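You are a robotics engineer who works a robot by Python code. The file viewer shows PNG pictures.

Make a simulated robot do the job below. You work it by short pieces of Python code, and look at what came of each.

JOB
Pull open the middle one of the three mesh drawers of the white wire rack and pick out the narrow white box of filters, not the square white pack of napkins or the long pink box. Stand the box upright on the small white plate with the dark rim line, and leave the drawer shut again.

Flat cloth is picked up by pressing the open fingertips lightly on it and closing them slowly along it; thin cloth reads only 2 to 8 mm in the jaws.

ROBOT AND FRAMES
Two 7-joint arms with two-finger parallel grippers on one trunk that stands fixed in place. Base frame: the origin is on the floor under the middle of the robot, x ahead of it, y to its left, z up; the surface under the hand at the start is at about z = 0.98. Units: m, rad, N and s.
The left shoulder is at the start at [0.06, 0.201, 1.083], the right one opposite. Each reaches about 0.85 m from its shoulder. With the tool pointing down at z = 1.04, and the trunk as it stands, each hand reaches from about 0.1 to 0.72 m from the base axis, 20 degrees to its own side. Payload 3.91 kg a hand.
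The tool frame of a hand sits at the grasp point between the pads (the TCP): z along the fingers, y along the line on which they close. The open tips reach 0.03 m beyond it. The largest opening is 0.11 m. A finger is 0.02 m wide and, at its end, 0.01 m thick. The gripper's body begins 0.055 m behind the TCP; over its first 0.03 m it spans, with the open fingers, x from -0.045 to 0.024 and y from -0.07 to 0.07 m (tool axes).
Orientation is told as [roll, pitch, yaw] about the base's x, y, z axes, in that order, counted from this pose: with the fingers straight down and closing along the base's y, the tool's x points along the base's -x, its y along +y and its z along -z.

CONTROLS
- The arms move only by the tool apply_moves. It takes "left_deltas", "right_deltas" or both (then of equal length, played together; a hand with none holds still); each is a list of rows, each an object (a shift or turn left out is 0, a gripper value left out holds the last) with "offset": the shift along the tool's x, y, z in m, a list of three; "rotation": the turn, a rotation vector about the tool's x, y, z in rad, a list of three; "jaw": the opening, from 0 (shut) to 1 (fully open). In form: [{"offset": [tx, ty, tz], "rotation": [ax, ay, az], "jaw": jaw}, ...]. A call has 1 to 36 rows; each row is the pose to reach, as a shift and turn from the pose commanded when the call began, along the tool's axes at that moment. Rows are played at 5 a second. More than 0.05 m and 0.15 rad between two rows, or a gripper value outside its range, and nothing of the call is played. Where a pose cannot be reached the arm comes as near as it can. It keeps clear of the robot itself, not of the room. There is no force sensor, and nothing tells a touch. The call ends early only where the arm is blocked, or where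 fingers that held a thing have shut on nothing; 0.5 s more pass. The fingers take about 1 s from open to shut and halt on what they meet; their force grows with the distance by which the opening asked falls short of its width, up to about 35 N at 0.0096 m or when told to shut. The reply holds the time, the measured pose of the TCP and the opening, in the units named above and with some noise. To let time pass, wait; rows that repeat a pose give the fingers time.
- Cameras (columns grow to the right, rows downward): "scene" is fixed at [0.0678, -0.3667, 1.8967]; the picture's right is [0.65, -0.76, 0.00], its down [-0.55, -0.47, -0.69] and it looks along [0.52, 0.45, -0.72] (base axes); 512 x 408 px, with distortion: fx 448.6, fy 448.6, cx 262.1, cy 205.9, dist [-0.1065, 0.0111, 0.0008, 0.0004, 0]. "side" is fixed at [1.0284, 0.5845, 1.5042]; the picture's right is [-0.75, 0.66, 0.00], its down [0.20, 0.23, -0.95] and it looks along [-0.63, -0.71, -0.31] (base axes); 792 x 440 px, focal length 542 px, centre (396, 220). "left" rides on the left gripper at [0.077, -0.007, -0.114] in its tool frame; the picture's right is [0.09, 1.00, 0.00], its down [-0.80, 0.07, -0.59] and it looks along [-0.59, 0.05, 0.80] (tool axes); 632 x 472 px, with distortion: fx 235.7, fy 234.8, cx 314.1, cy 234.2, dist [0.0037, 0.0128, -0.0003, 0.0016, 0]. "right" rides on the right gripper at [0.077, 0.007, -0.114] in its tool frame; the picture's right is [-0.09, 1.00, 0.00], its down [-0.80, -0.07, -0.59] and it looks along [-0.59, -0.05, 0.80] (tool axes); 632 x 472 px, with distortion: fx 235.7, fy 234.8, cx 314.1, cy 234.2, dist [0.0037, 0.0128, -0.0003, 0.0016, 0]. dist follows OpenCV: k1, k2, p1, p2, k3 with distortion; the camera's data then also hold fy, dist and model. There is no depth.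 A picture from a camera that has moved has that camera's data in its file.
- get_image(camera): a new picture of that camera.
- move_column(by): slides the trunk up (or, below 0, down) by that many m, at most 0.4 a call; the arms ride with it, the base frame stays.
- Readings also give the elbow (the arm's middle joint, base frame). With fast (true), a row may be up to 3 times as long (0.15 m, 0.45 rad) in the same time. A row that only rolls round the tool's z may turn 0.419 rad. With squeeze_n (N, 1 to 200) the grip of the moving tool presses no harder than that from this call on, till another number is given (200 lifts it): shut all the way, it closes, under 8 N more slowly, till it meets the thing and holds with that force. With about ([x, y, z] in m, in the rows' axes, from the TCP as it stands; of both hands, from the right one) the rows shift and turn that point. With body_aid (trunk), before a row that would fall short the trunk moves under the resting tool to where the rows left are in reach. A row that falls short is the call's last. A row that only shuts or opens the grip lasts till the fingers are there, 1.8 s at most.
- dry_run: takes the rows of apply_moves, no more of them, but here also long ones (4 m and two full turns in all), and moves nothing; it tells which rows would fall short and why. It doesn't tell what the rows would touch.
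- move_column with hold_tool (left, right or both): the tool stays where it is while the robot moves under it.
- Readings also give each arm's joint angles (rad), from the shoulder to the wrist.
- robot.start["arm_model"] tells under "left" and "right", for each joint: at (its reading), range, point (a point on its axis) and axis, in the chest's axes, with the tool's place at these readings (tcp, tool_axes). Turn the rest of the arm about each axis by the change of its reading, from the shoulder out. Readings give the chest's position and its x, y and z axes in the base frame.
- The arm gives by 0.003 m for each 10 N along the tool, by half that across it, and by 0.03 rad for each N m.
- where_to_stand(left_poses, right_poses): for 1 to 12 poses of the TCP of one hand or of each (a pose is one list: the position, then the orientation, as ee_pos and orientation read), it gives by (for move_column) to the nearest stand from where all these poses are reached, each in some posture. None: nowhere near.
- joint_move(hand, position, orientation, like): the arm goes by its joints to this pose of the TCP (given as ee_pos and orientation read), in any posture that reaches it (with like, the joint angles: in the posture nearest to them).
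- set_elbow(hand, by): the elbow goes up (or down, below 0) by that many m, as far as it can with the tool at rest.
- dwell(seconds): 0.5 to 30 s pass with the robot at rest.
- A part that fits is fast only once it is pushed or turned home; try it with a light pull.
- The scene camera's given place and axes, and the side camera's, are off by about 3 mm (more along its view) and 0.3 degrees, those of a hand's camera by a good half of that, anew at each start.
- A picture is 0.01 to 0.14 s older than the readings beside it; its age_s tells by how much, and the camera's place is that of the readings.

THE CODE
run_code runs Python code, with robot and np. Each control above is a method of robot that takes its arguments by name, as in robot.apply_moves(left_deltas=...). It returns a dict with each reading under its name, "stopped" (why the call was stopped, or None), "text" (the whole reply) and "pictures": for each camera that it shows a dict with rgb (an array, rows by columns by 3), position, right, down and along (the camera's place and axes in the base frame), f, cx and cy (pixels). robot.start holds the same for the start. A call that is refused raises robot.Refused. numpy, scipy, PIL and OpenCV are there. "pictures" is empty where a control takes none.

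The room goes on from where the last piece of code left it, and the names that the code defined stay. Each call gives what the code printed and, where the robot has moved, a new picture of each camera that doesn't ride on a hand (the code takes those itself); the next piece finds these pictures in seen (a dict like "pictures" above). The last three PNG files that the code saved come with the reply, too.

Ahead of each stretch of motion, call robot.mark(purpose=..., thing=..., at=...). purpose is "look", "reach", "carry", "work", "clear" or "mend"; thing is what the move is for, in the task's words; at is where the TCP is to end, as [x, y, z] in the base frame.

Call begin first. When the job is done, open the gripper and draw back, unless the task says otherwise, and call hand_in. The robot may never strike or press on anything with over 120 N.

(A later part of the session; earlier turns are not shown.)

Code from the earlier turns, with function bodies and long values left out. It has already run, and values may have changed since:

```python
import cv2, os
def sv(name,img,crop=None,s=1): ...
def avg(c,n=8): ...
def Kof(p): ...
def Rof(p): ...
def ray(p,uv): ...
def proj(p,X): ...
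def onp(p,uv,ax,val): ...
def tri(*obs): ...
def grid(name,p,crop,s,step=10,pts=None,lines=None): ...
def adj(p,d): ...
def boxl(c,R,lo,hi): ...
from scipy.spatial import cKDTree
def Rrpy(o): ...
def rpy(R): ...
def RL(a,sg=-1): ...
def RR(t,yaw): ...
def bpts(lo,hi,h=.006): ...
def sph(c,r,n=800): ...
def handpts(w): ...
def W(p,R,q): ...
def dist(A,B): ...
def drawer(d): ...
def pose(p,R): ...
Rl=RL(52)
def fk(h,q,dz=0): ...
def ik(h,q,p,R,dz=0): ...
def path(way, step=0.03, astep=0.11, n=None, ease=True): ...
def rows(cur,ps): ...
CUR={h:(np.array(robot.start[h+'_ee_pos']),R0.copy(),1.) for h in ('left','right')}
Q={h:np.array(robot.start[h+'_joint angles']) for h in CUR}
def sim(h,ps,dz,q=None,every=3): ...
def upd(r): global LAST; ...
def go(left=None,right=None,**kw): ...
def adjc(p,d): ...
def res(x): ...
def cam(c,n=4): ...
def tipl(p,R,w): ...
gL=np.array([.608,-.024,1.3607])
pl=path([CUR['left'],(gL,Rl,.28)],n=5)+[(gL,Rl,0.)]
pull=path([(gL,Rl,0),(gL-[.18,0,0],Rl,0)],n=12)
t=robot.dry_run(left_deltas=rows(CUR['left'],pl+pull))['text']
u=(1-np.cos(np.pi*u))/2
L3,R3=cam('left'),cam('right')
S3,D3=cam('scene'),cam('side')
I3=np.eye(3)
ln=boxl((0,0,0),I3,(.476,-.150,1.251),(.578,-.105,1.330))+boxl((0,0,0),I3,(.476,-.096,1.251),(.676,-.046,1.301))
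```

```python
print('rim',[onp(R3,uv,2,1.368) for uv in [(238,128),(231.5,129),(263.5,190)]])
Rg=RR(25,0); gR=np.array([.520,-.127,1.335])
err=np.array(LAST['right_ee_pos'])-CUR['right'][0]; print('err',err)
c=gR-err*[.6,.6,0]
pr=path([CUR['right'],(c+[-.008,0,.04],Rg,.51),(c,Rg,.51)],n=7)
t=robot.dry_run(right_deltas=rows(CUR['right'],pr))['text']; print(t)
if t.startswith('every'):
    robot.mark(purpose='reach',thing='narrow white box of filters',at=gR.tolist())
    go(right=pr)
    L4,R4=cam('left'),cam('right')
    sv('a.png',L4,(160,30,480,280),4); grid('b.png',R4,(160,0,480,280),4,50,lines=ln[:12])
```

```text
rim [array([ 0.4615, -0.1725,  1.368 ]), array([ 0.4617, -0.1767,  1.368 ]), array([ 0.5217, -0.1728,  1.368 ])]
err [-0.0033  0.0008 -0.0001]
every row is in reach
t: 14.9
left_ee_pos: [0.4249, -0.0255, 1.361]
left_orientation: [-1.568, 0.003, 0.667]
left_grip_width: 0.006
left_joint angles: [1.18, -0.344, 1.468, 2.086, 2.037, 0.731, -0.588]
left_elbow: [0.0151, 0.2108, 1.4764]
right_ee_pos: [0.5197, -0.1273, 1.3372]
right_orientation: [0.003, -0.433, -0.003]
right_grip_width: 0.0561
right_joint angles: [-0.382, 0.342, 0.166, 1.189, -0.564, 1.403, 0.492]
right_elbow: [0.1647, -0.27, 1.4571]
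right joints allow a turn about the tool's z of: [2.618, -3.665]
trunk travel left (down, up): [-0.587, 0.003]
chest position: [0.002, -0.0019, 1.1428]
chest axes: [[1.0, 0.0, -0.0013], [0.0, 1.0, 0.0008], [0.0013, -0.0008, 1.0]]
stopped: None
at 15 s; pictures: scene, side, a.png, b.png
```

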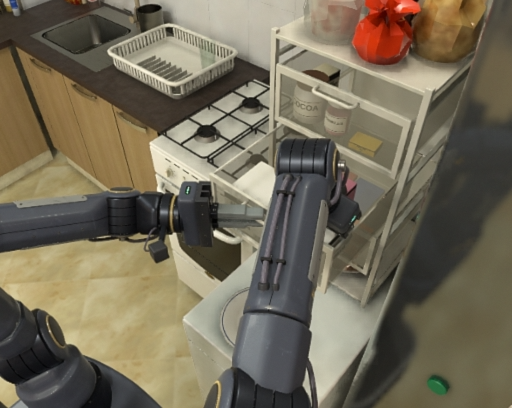

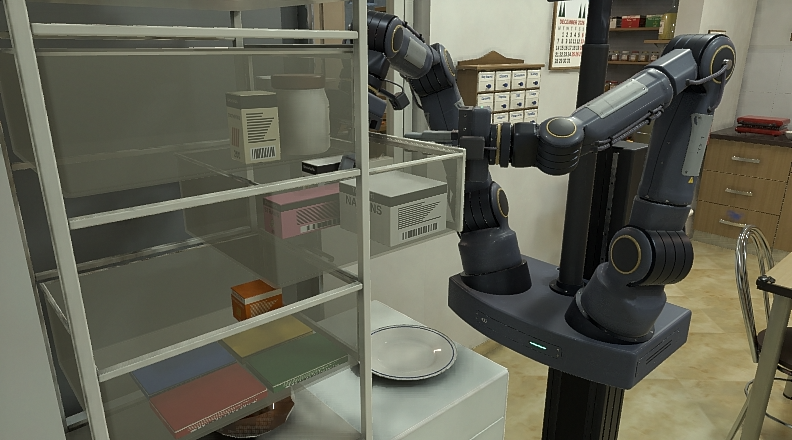

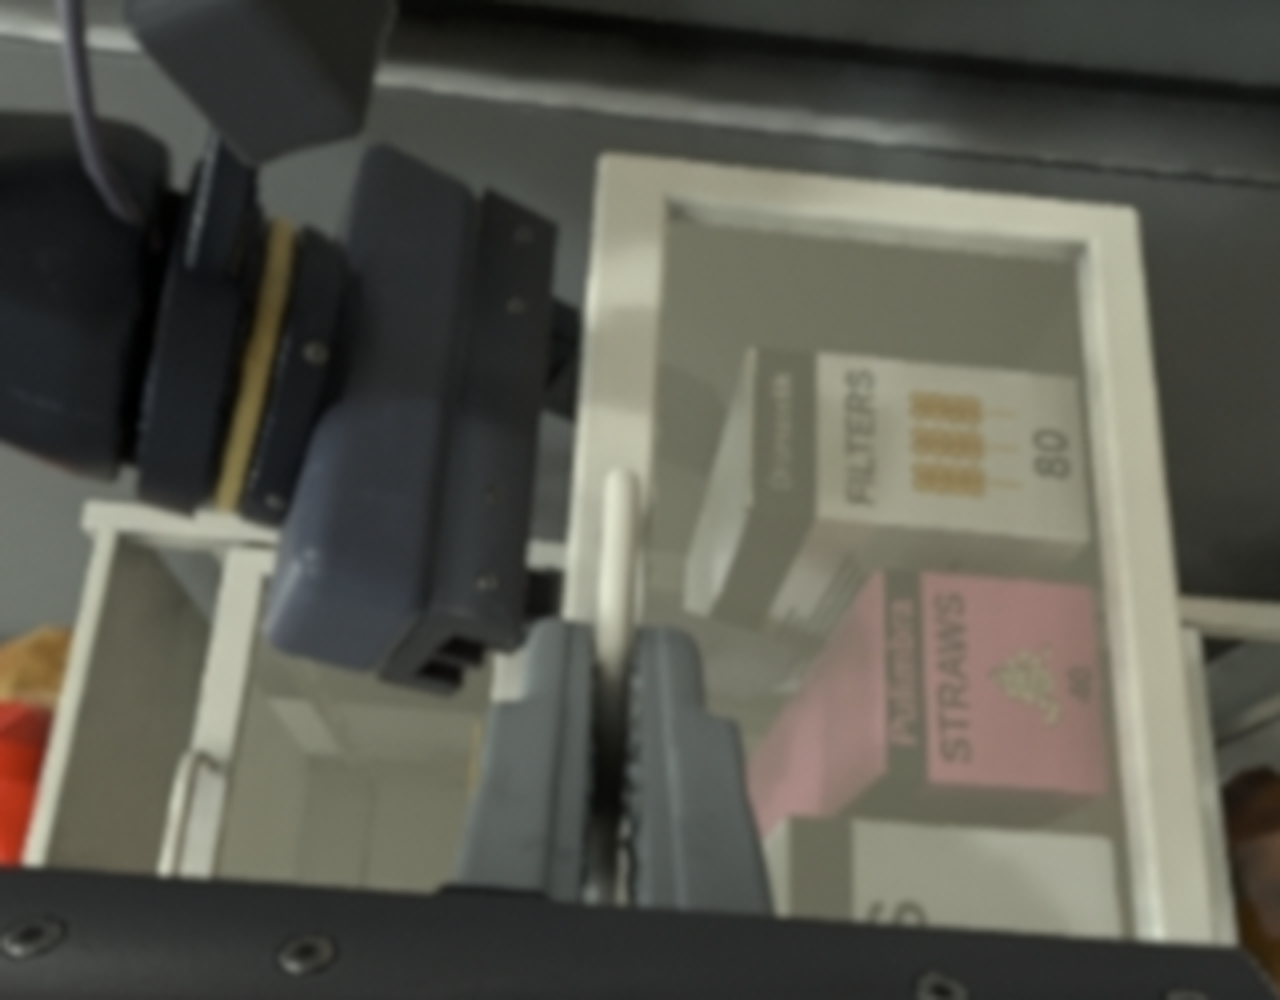

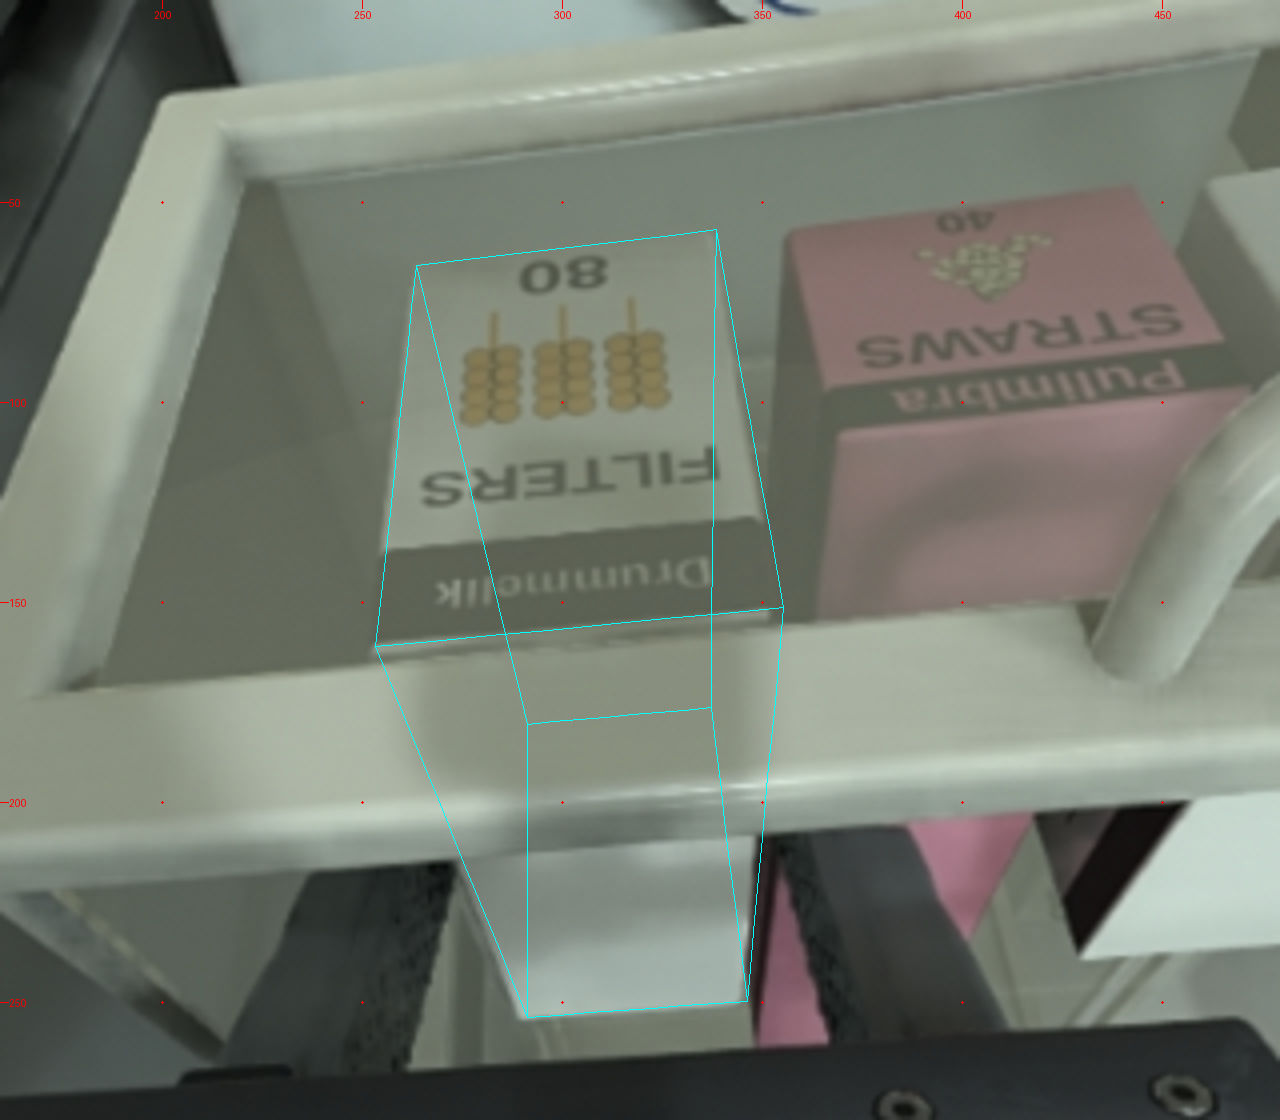

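```python
c=CUR['right'][0].copy()
lift=path([(c,Rg,0.),(c+[-.002,0,.138],Rg,0.)],n=8)
t=robot.dry_run(right_deltas=rows(CUR['right'],lift))['text']; print(t)
if t.startswith('every'):
    r=go(right=[(c,Rg,0.)],squeeze_n=15)
    GP,GR=np.array(r['right_ee_pos']),Rrpy(r['right_orientation']); R5=cam('right',2)
    if .038<r['right_grip_width']<.049:
        robot.mark(purpose='carry',thing='narrow white box of filters',at=[.451,-.034,1.071])
        go(right=lift)
    L6,R6=cam('left'),cam('right')
    sv('a.png',L6,None,2); sv('b.png',np.hstack([R5['rgb'][:290,170:460],R6['rgb'][:290,170:460]]),None,2.5)
```

```text
every row is in reach
t: 16.1
left_ee_pos: [0.4249, -0.0255, 1.361]
left_orientation: [-1.568, 0.003, 0.667]
left_grip_width: 0.006
left_joint angles: [1.18, -0.342, 1.468, 2.086, 2.037, 0.731, -0.588]
left_elbow: [0.0151, 0.2108, 1.4764]
right_ee_pos: [0.52, -0.1269, 1.3375]
right_orientation: [0.001, -0.436, -0.003]
right_grip_width: 0.0446
right_joint angles: [-0.384, 0.342, 0.164, 1.19, -0.569, 1.401, 0.494]
right_elbow: [0.1647, -0.27, 1.4571]
right joints allow a turn about the tool's z of: [2.618, -3.665]
trunk travel left (down, up): [-0.587, 0.003]
chest position: [0.002, -0.0019, 1.1428]
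chest axes: [[1.0, 0.0, -0.0013], [0.0, 1.0, 0.0008], [0.0013, -0.0008, 1.0]]
stopped: None
t: 18.1
left_ee_pos: [0.4248, -0.0255, 1.361]
left_orientation: [-1.568, 0.003, 0.667]
left_grip_width: 0.006
left_joint angles: [1.178, -0.344, 1.466, 2.087, 2.037, 0.731, -0.588]
left_elbow: [0.0151, 0.2108, 1.4764]
right_ee_pos: [0.5177, -0.1269, 1.4754]
right_orientation: [-0.001, -0.435, -0.001]
right_grip_width: 0.0446
right_joint angles: [-0.562, 0.613, 0.141, 0.325, -0.67, 1.953, 0.257]
right_elbow: [0.2233, -0.1989, 1.4381]
right joints allow a turn about the tool's z of: [2.793, -3.316]
trunk travel left (down, up): [-0.587, 0.003]
chest position: [0.0021, -0.0018, 1.1428]
chest axes: [[1.0, -0.0001, -0.0014], [0.0001, 1.0, 0.0007], [0.0014, -0.0007, 1.0]]
stopped: None
at 18 s; pictures: scene, side, a.png, b.png
```

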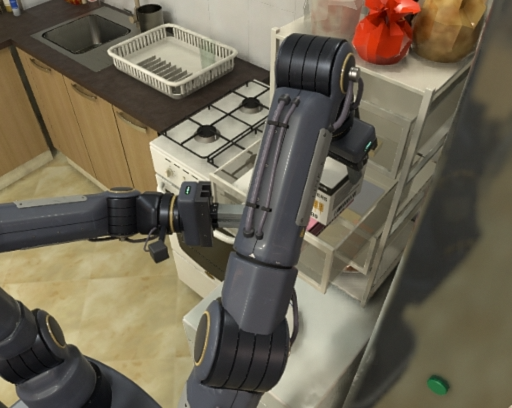

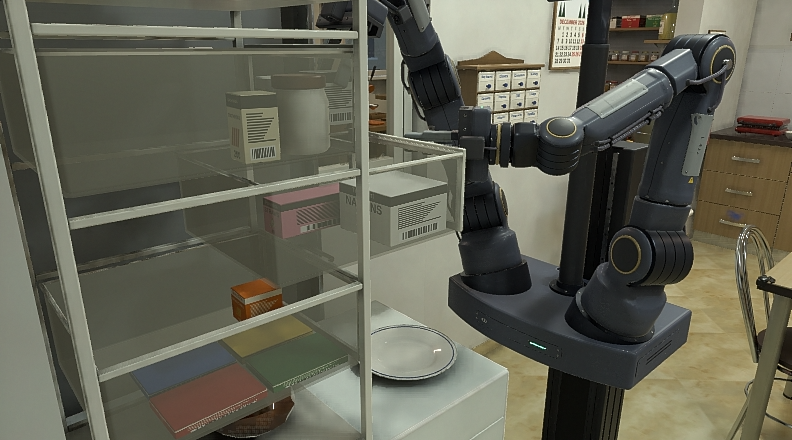

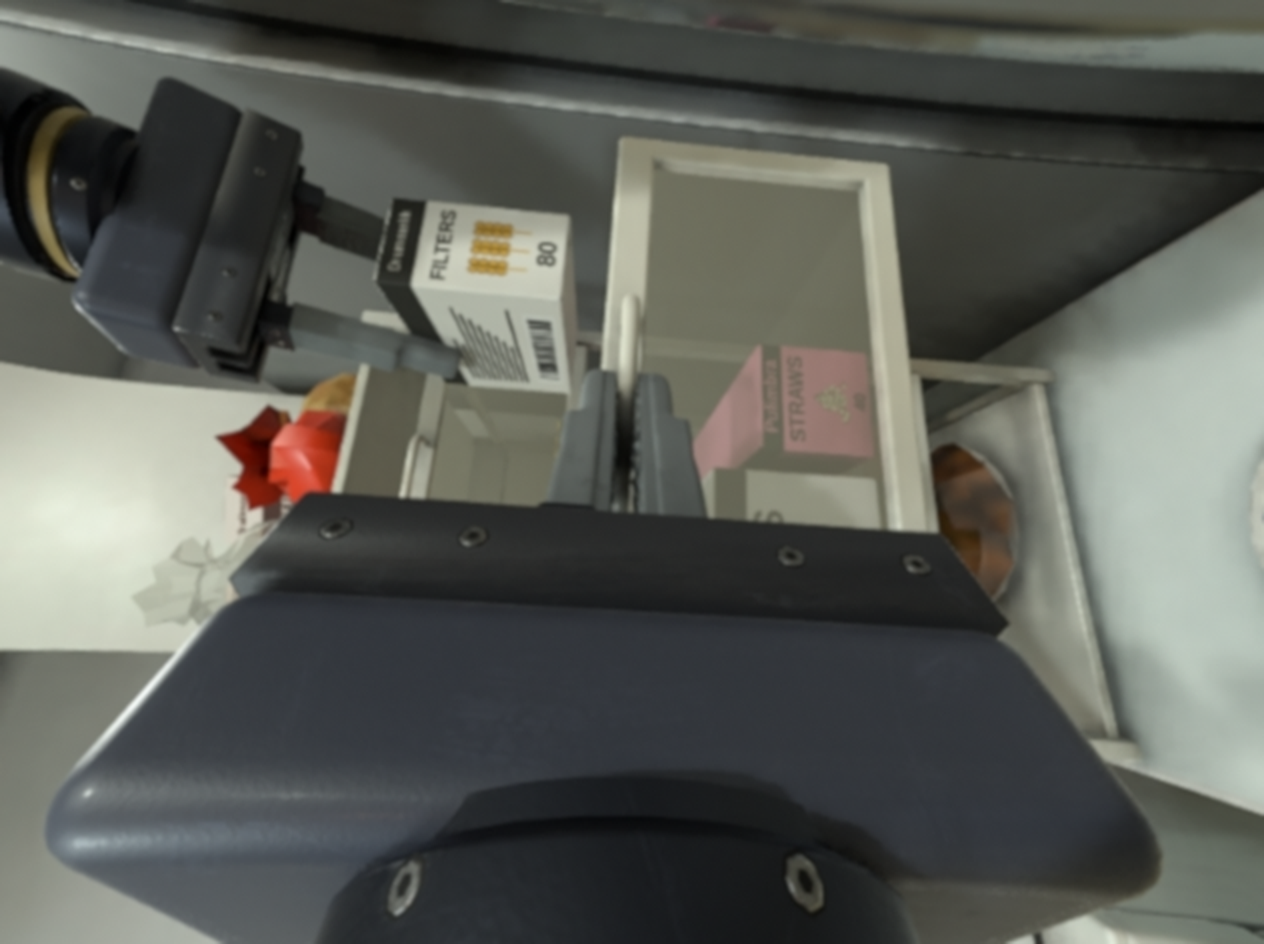

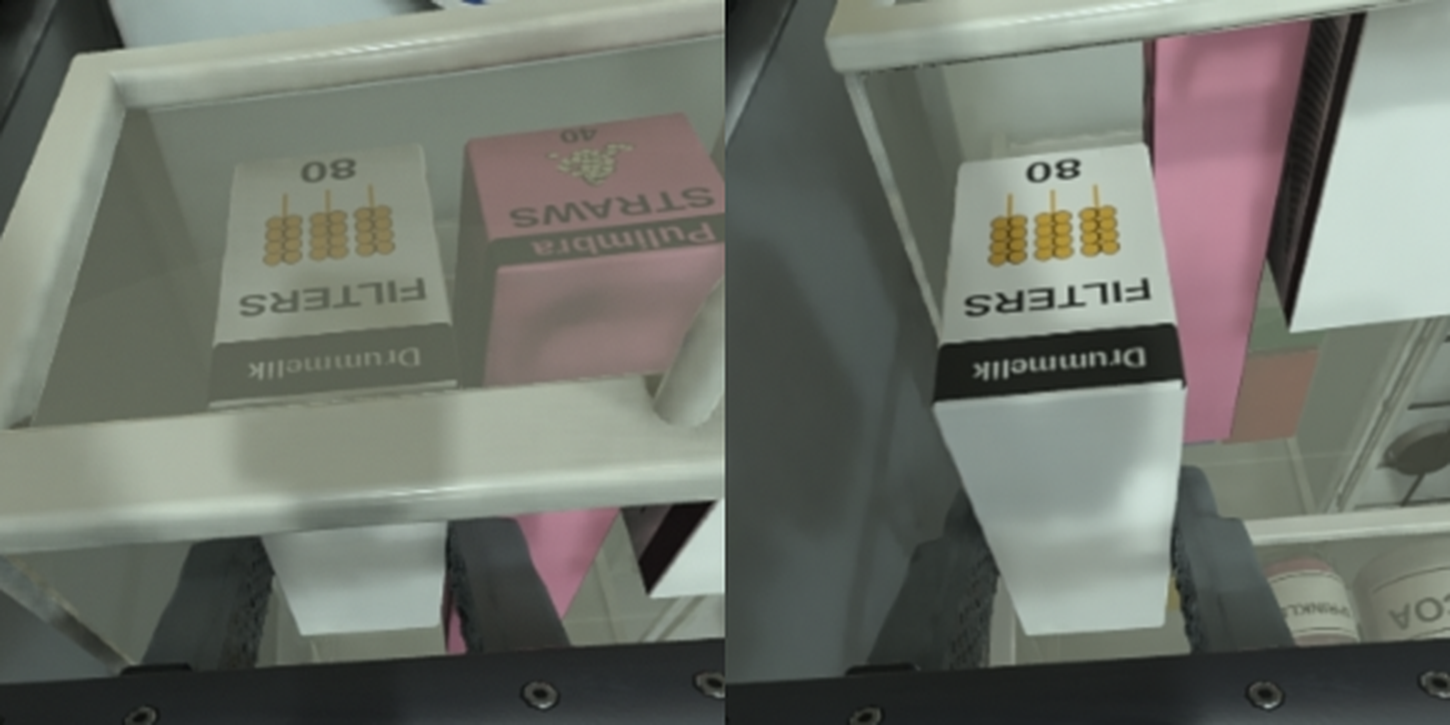

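```python
boxT=(bpts((.476,-.150,1.2505),(.577,-.105,1.330))-GP)@GR
HP=np.vstack([handpts(.045),boxT])
plate=np.array([.456,-.030])
def seg(a,b,r): return np.vstack([sph(a+(b-a)*k,r,200) for k in np.linspace(0,1,20)])
psL=fk('left',Q['left'],.06)[2]
LH=cKDTree(np.vstack([W(LAST['left_ee_pos'],Rl,handpts(.007)),seg(psL[3],psL[5],.045)])); DR=cKDTree(drawer(.179))
for yw in (30,35,40):
    Rp=RR(25,yw); hd=np.array([np.cos(np.radians(yw)),np.sin(np.radians(yw))]); xy=plate-.0065*hd
    way=[CUR['right'],((.40,-.138,1.472),Rg,0),((.368,-.145,1.42),Rg,0),((.368,-.145,1.26),RR(25,6),0),((.39,-.115,1.145),RR(25,yw*.7),0),((xy[0]-.012,xy[1]-.014,1.106),Rp,0),((xy[0],xy[1],1.092),Rp,0)]
    pr=path(way,step=.036)
    q=Q['right']; out=[]
    for p,R,j in pr+[(np.r_[xy,1.071],Rp,0)]:
        q,e,ps=ik('right',q,p,R,.06); B=np.vstack([W(p,R,HP),seg(ps[3],ps[5],.045)])
        out.append((LH.query(B)[0].min(),DR.query(B)[0].min()))
    print(yw,len(pr)); print((np.array(out).T*1000).round())
    print(robot.dry_run(right_deltas=rows(CUR['right'],pr+[(np.r_[xy,1.071],Rp,0)]))['text'])
```

```text
30 19
[[58. 54. 57. 60. 63. 68. 68. 68. 70. 74. 79. 85. 85. 87. 83. 75. 49. 36.
  30. 38.]
 [18. 18. 18. 17. 15. 29. 31. 31. 30. 30. 29. 37. 58. 51. 50. 38. 32. 30.
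  27. 29.]]
every row is in reach
35 19
[[58. 54. 57. 60. 63. 68. 68. 68. 70. 74. 79. 85. 87. 89. 89. 76. 50. 40.
  37. 44.]
 [18. 18. 18. 17. 15. 29. 31. 31. 30. 30. 29. 37. 58. 51. 49. 36. 31. 27.
  24. 25.]]
every row is in reach
40 19
[[58. 54. 57. 60. 63. 68. 68. 68. 71. 74. 80. 86. 88. 92. 95. 77. 50. 40.
  39. 51.]
 [18. 18. 18. 17. 15. 30. 31. 31. 30. 30. 29. 38. 57. 50. 48. 34. 30. 24.
  20. 19.]]
every row is in reach
at 18 s; pictures: scene, side
```

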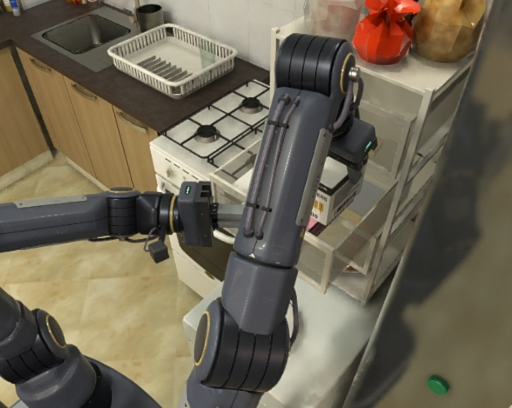

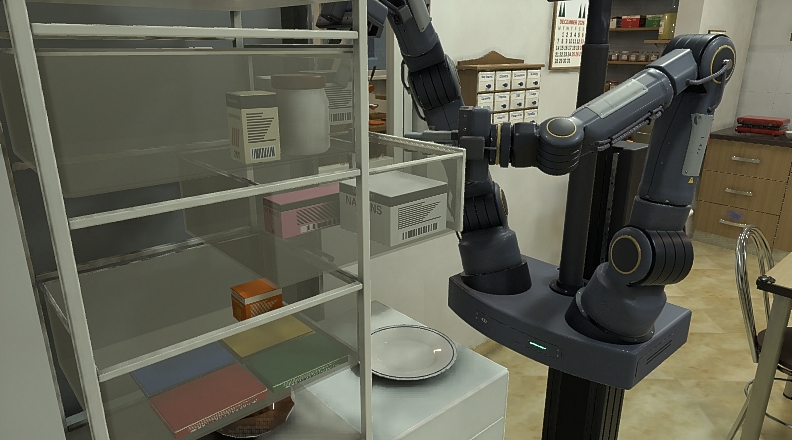

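```python
yw=30; Rp=RR(25,yw); hd=np.array([np.cos(np.radians(yw)),np.sin(np.radians(yw))]); xy=plate-.0065*hd
way=[CUR['right'],((.395,-.138,1.472),Rg,0),((.365,-.145,1.42),Rg,0),((.365,-.145,1.26),RR(25,6),0),((.39,-.115,1.145),RR(25,yw*.7),0),((xy[0]-.012,xy[1]-.014,1.104),Rp,0),((xy[0],xy[1],1.088),Rp,0)]
pr=path(way,step=.033)
t=robot.dry_run(right_deltas=rows(CUR['right'],pr))['text']; print(t,len(pr))
if t.startswith('every'):
    robot.mark(purpose='carry',thing='narrow white box of filters',at=[float(xy[0]),float(xy[1]),1.071])
    go(right=pr)
    L7,R7,S7,D7=cam('left'),cam('right'),cam('scene'),cam('side')
    def boxnow():
        p,R=np.array(LAST['right_ee_pos']),Rrpy(LAST['right_orientation'])
        M=R@GR.T; print('box bottom centre',p+M@(np.array([.5265,-.1275,1.2505])-GP),'up',M[:,2])
        return boxl(p-M@GP,M,(.476,-.150,1.2505),(.577,-.105,1.330))
    ring=lambda r,z:[[(plate[0]+r*np.cos(a),plate[1]+r*np.sin(a),z) for a in np.linspace(0,2*np.pi,40)]]
    ln=boxnow()+ring(.0842,.9955)+ring(.0524,.984)
    grid('a.png',R7,(160,0,480,280),4,50,lines=ln); grid('b.png',D7,(350,200,510,400),6,50,lines=ln); sv('c.png',L7,None,2)
```

```text
every row is in reach 20
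t: 23.1
left_ee_pos: [0.4243, -0.0261, 1.3602]
left_orientation: [-1.567, 0.005, 0.664]
left_grip_width: 0.006
left_joint angles: [1.183, -0.34, 1.47, 2.086, 2.032, 0.735, -0.586]
left_elbow: [0.0151, 0.2108, 1.4764]
right_ee_pos: [0.4492, -0.0317, 1.09]
right_orientation: [-0.003, -0.438, 0.526]
right_grip_width: 0.0446
right_joint angles: [-0.49, 0.424, -0.005, 1.96, -0.557, 0.539, 0.344]
right_elbow: [0.185, -0.247, 1.4542]
right joints allow a turn about the tool's z of: [4.014, -3.84]
trunk travel left (down, up): [-0.587, 0.003]
chest position: [0.0018, -0.0017, 1.1428]
chest axes: [[1.0, 0.0, -0.0011], [0.0, 1.0, 0.0007], [0.0011, -0.0007, 1.0]]
stopped: None
box bottom centre [ 0.4554 -0.0291  1.003 ] up [-0.0035  0.0021  1.    ]
at 23 s; pictures: scene, side, a.png, b.png, c.png
```

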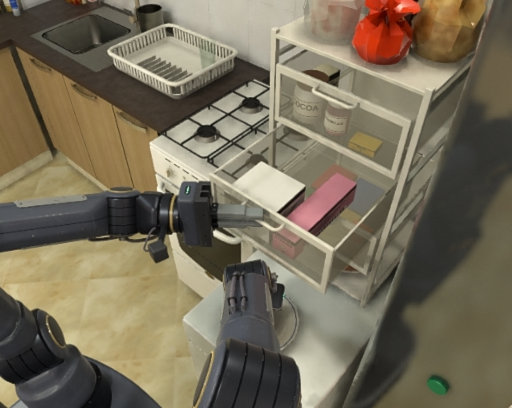

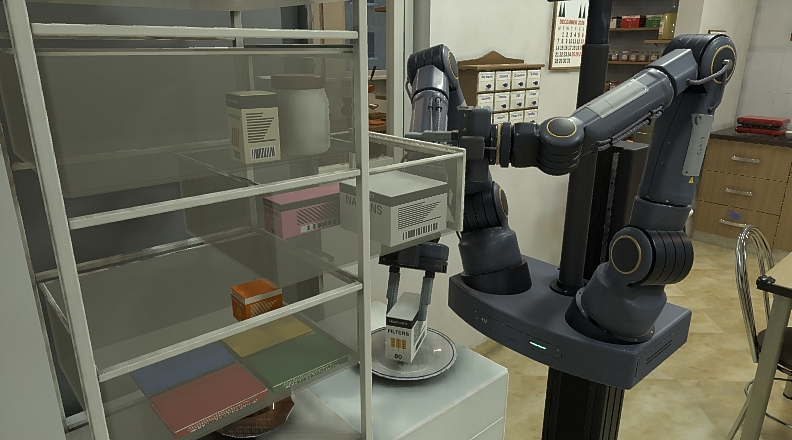

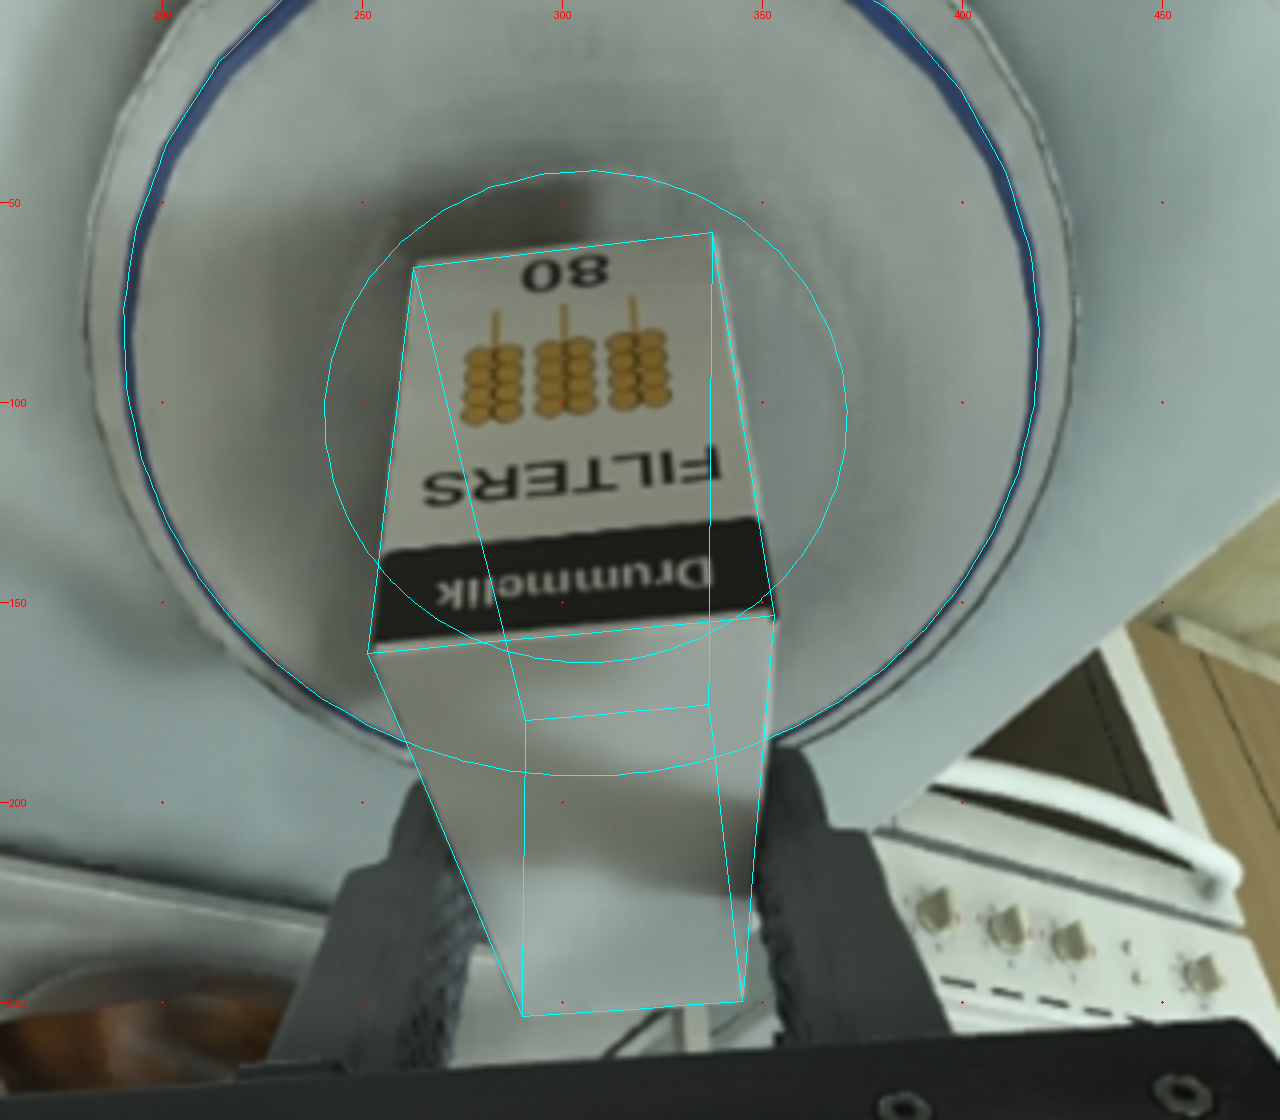

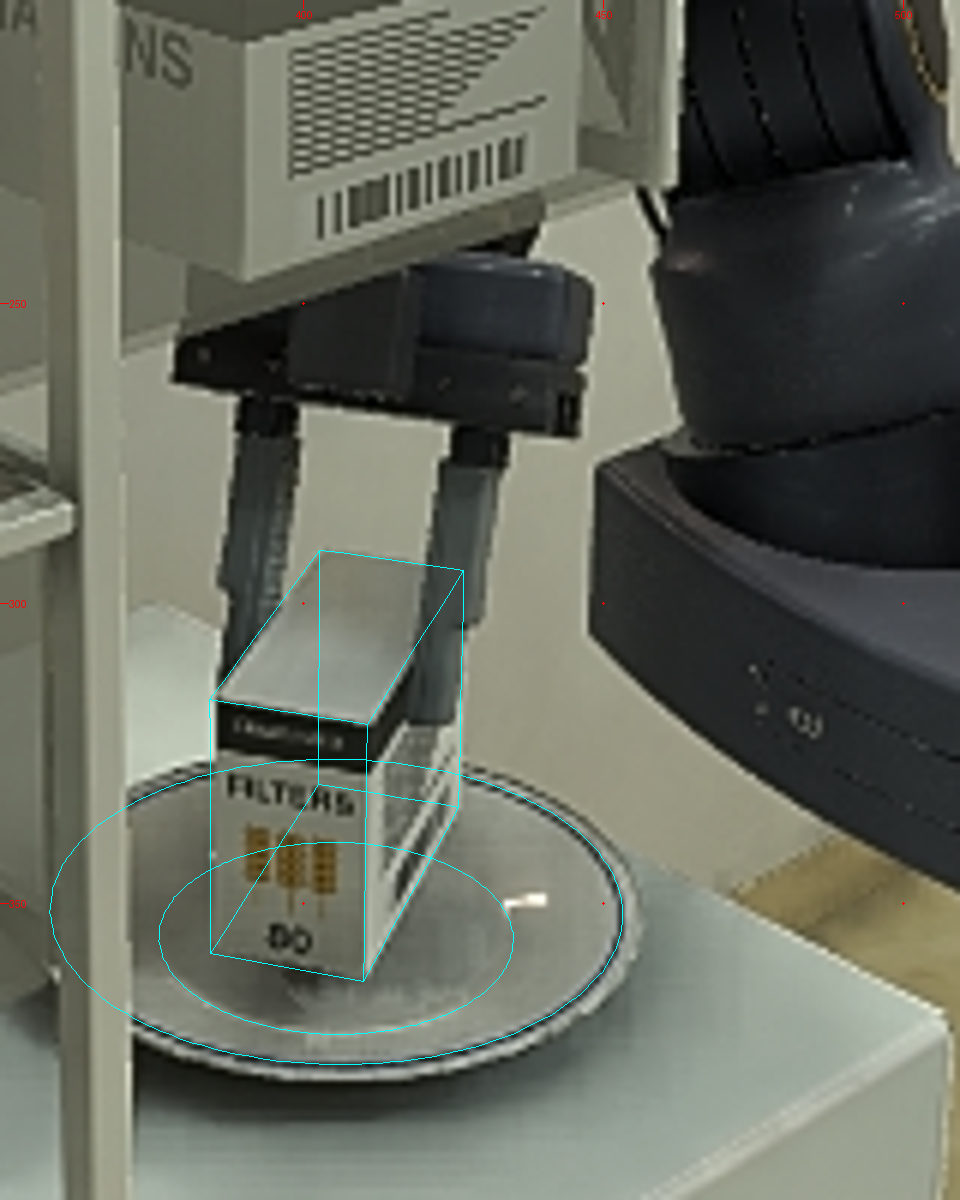

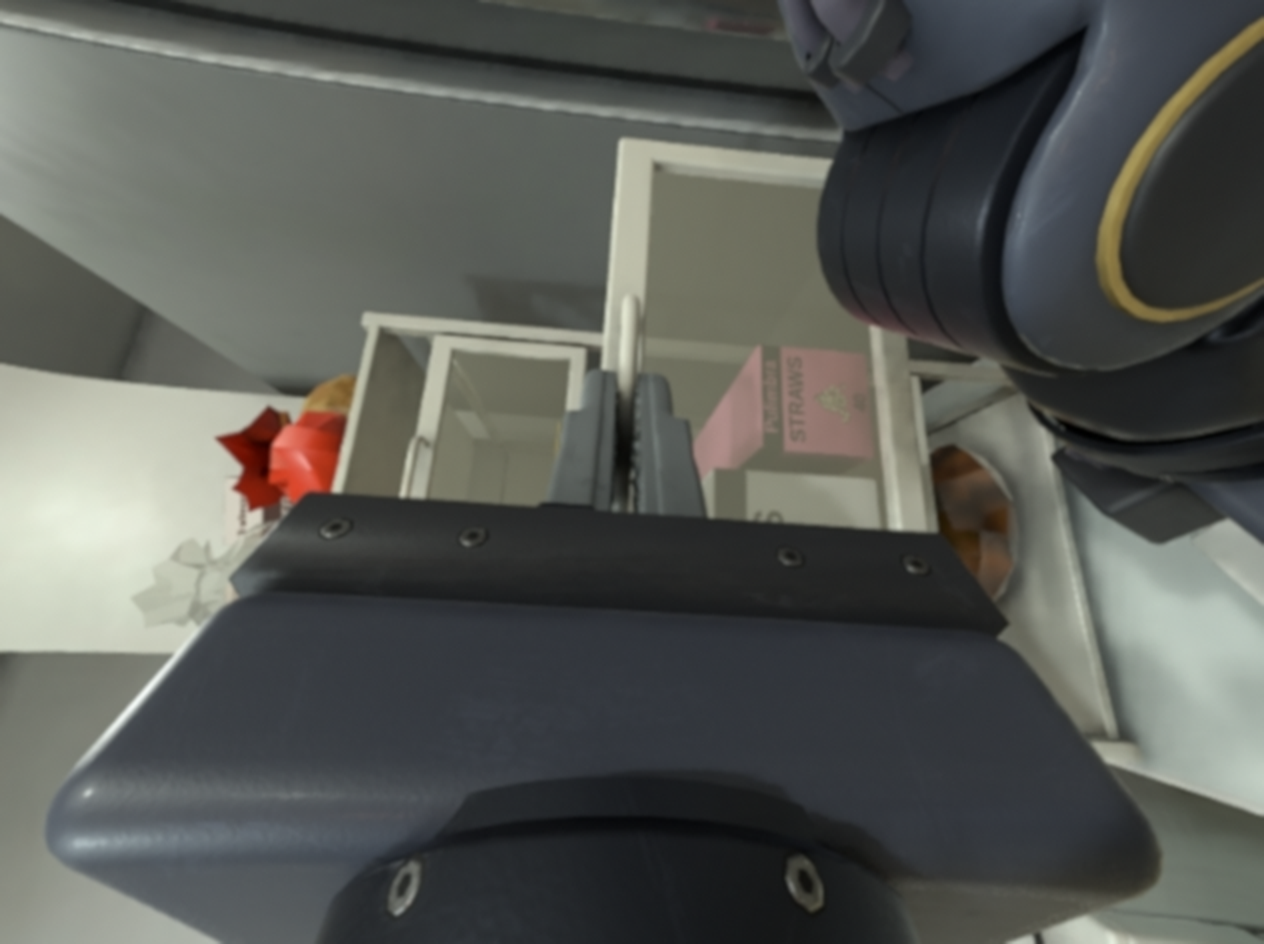

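```python
c=CUR['right'][0].copy()
go(right=[(c+np.array([.0004,-.0006,-.0185])*k,Rp,0.) for k in (.35,.7,.9,1)])
R8,D8=cam('right'),cam('side')
ln=boxnow()+ring(.0842,.9955)
grid('a.png',R8,(160,0,480,280),4,50,lines=ln); grid('b.png',D8,(350,270,480,400),8,50)
for nm,(u0,v0,u1,v1) in dict(logo=(270,60,335,130),band=(262,125,345,170)).items():
    a=cv2.cvtColor(R7['rgb'][v0:v1,u0:u1],cv2.COLOR_RGB2GRAY).astype(np.float32);b=cv2.cvtColor(R8['rgb'][v0:v1,u0:u1],cv2.COLOR_RGB2GRAY).astype(np.float32)
    print(nm,cv2.findTransformECC(a,b,np.eye(2,3,dtype=np.float32),cv2.MOTION_TRANSLATION)[1][:,2])
print(CUR['right'][0])
```

```text
t: 24.2
left_ee_pos: [0.4243, -0.0261, 1.3602]
left_orientation: [-1.567, 0.005, 0.664]
left_grip_width: 0.006
left_joint angles: [1.183, -0.34, 1.47, 2.086, 2.033, 0.735, -0.588]
left_elbow: [0.0151, 0.2108, 1.4764]
right_ee_pos: [0.4518, -0.0327, 1.0754]
right_orientation: [0.001, -0.442, 0.524]
right_grip_width: 0.0446
right_joint angles: [-0.49, 0.456, -0.024, 1.977, -0.579, 0.483, 0.365]
right_elbow: [0.1927, -0.2382, 1.4549]
right joints allow a turn about the tool's z of: [4.014, -3.84]
trunk travel left (down, up): [-0.587, 0.003]
chest position: [0.0019, -0.0016, 1.143]
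chest axes: [[1.0, 0.0, -0.0012], [0.0, 1.0, 0.0005], [0.0012, -0.0005, 1.0]]
stopped: None
box bottom centre [ 0.4582 -0.0297  0.9884] up [-0.0052 -0.003   1.    ]
logo [0.1224 0.4007]
band [0.0352 2.3893]
[ 0.4508 -0.0339  1.0695]
at 24 s; pictures: scene, side, a.png, b.png
```

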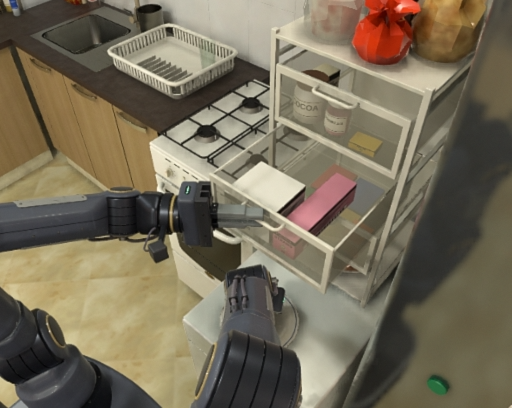

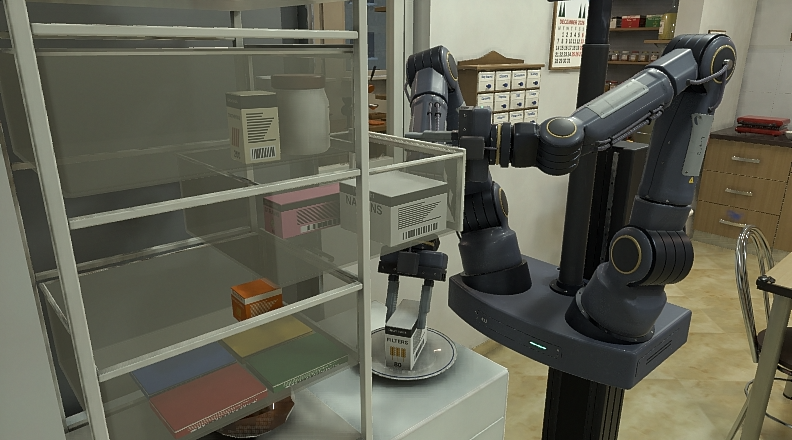

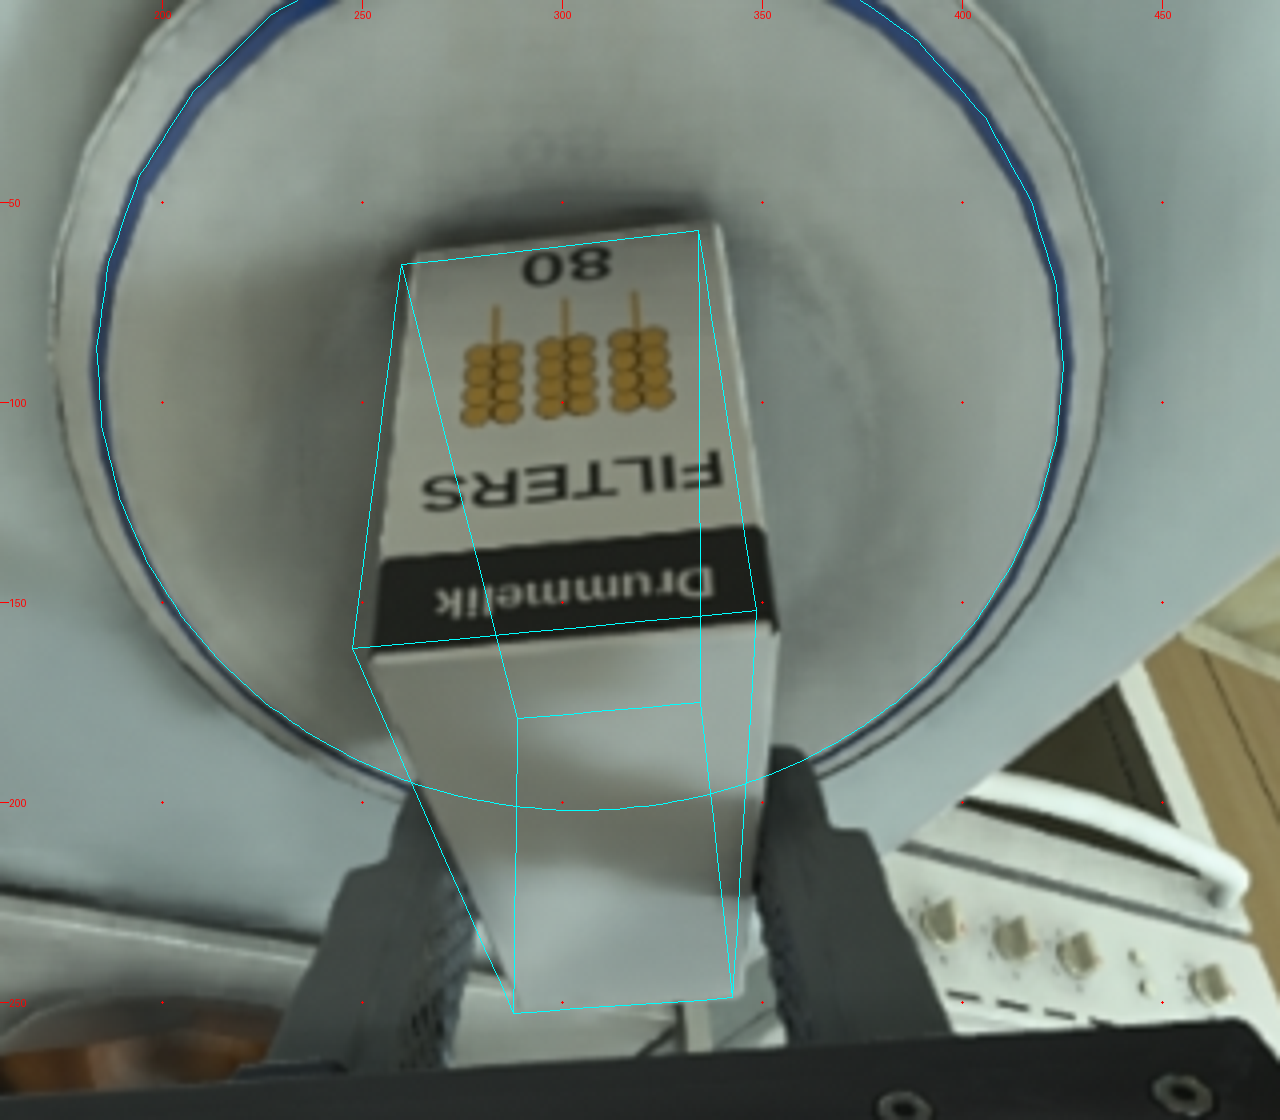

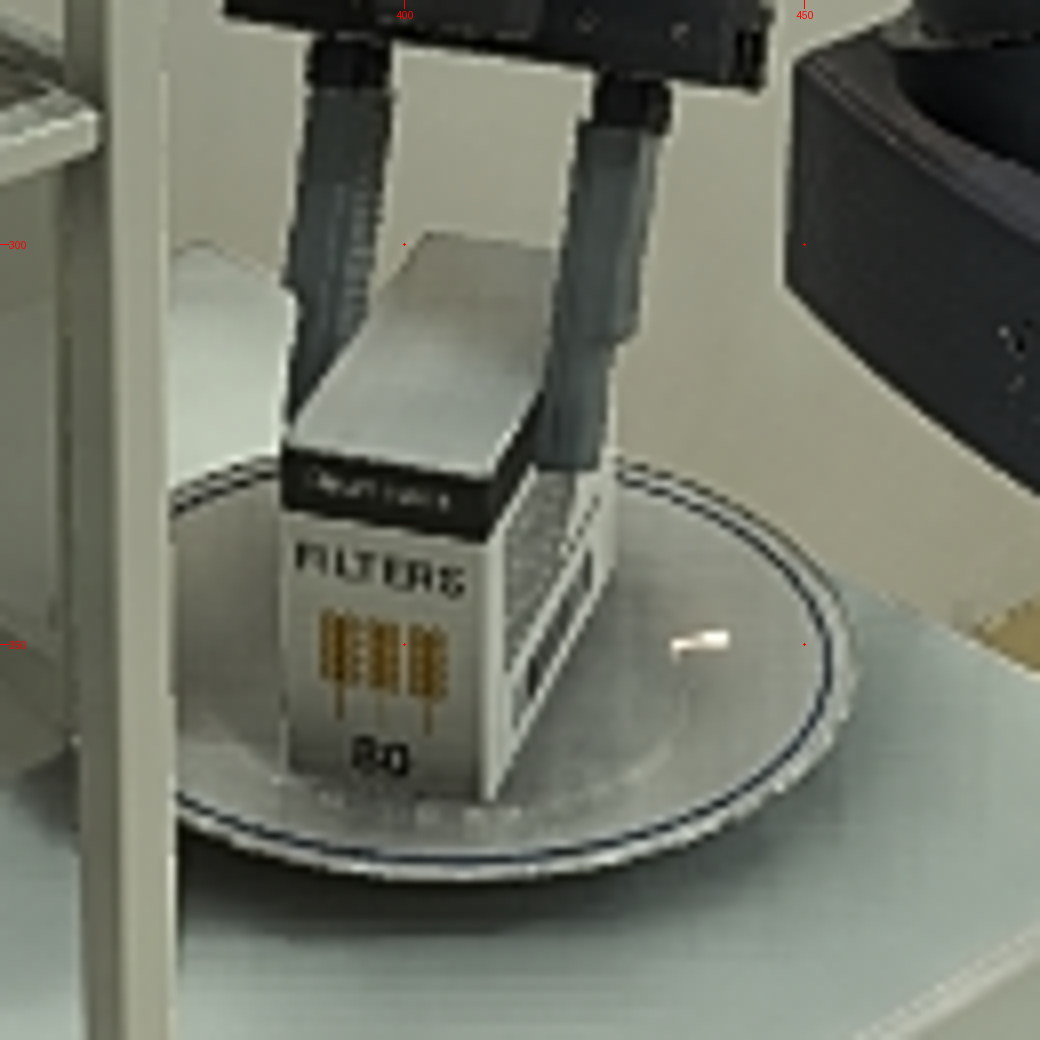

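```python
c=CUR['right'][0].copy(); h3=np.r_[hd,0]
s0=(c+[0,0,.003],Rp,.72); endR=np.array([.365,-.105,1.125])
pr=[s0]+path([s0,(c-.05*h3+[0,0,.04],Rp,.72),(endR,Rp,.72)],n=6)
q=Q['right']; out=[]
for p,R,j in pr:
    q,e,ps=ik('right',q,p,R,.06); B=np.vstack([W(p,R,handpts(.08)),seg(ps[3],ps[5],.045)])
    out.append((LH.query(B)[0].min(),DR.query(B)[0].min()))
out=np.array(out); print((out.T*1000).round())
print('during push',[round(LH.query(B-[d,0,0])[0].min(),3) for d in np.linspace(0,.18,7)])
t=robot.dry_run(right_deltas=rows(CUR['right'],pr))['text']; print(t)
if t.startswith('every') and out.min()>.02:
    robot.mark(purpose='clear',thing='narrow white box of filters',at=endR.tolist())
    go(right=pr)
    R9,D9=cam('right'),cam('side')
    sv('a.png',R9,None,2); grid('b.png',D9,(350,270,480,400),8,50)
```

```text
[[38. 37. 43. 60. 66. 78. 86.]
 [28. 36. 47. 49. 62. 73. 79.]]
during push [np.float64(0.086), np.float64(0.086), np.float64(0.092), np.float64(0.104), np.float64(0.121), np.float64(0.141), np.float64(0.16)]
every row is in reach
t: 26.2
left_ee_pos: [0.4243, -0.0261, 1.3602]
left_orientation: [-1.568, 0.004, 0.66]
left_grip_width: 0.006
left_joint angles: [1.187, -0.339, 1.473, 2.084, 2.028, 0.737, -0.586]
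left_elbow: [0.015, 0.2108, 1.4771]
right_ee_pos: [0.3626, -0.1058, 1.1271]
right_orientation: [-0.002, -0.433, 0.523]
right_grip_width: 0.0797
right_joint angles: [-0.433, 0.026, 0.014, 2.222, -0.445, 0.649, 0.18]
right_elbow: [0.0662, -0.3126, 1.4603]
right joints allow a turn about the tool's z of: [2.793, -3.142]
trunk travel left (down, up): [-0.587, 0.003]
chest position: [0.0016, -0.0019, 1.1428]
chest axes: [[1.0, 0.0, -0.0009], [0.0, 1.0, 0.0008], [0.0009, -0.0008, 1.0]]
stopped: None
at 26 s; pictures: scene, side, a.png, b.png
```

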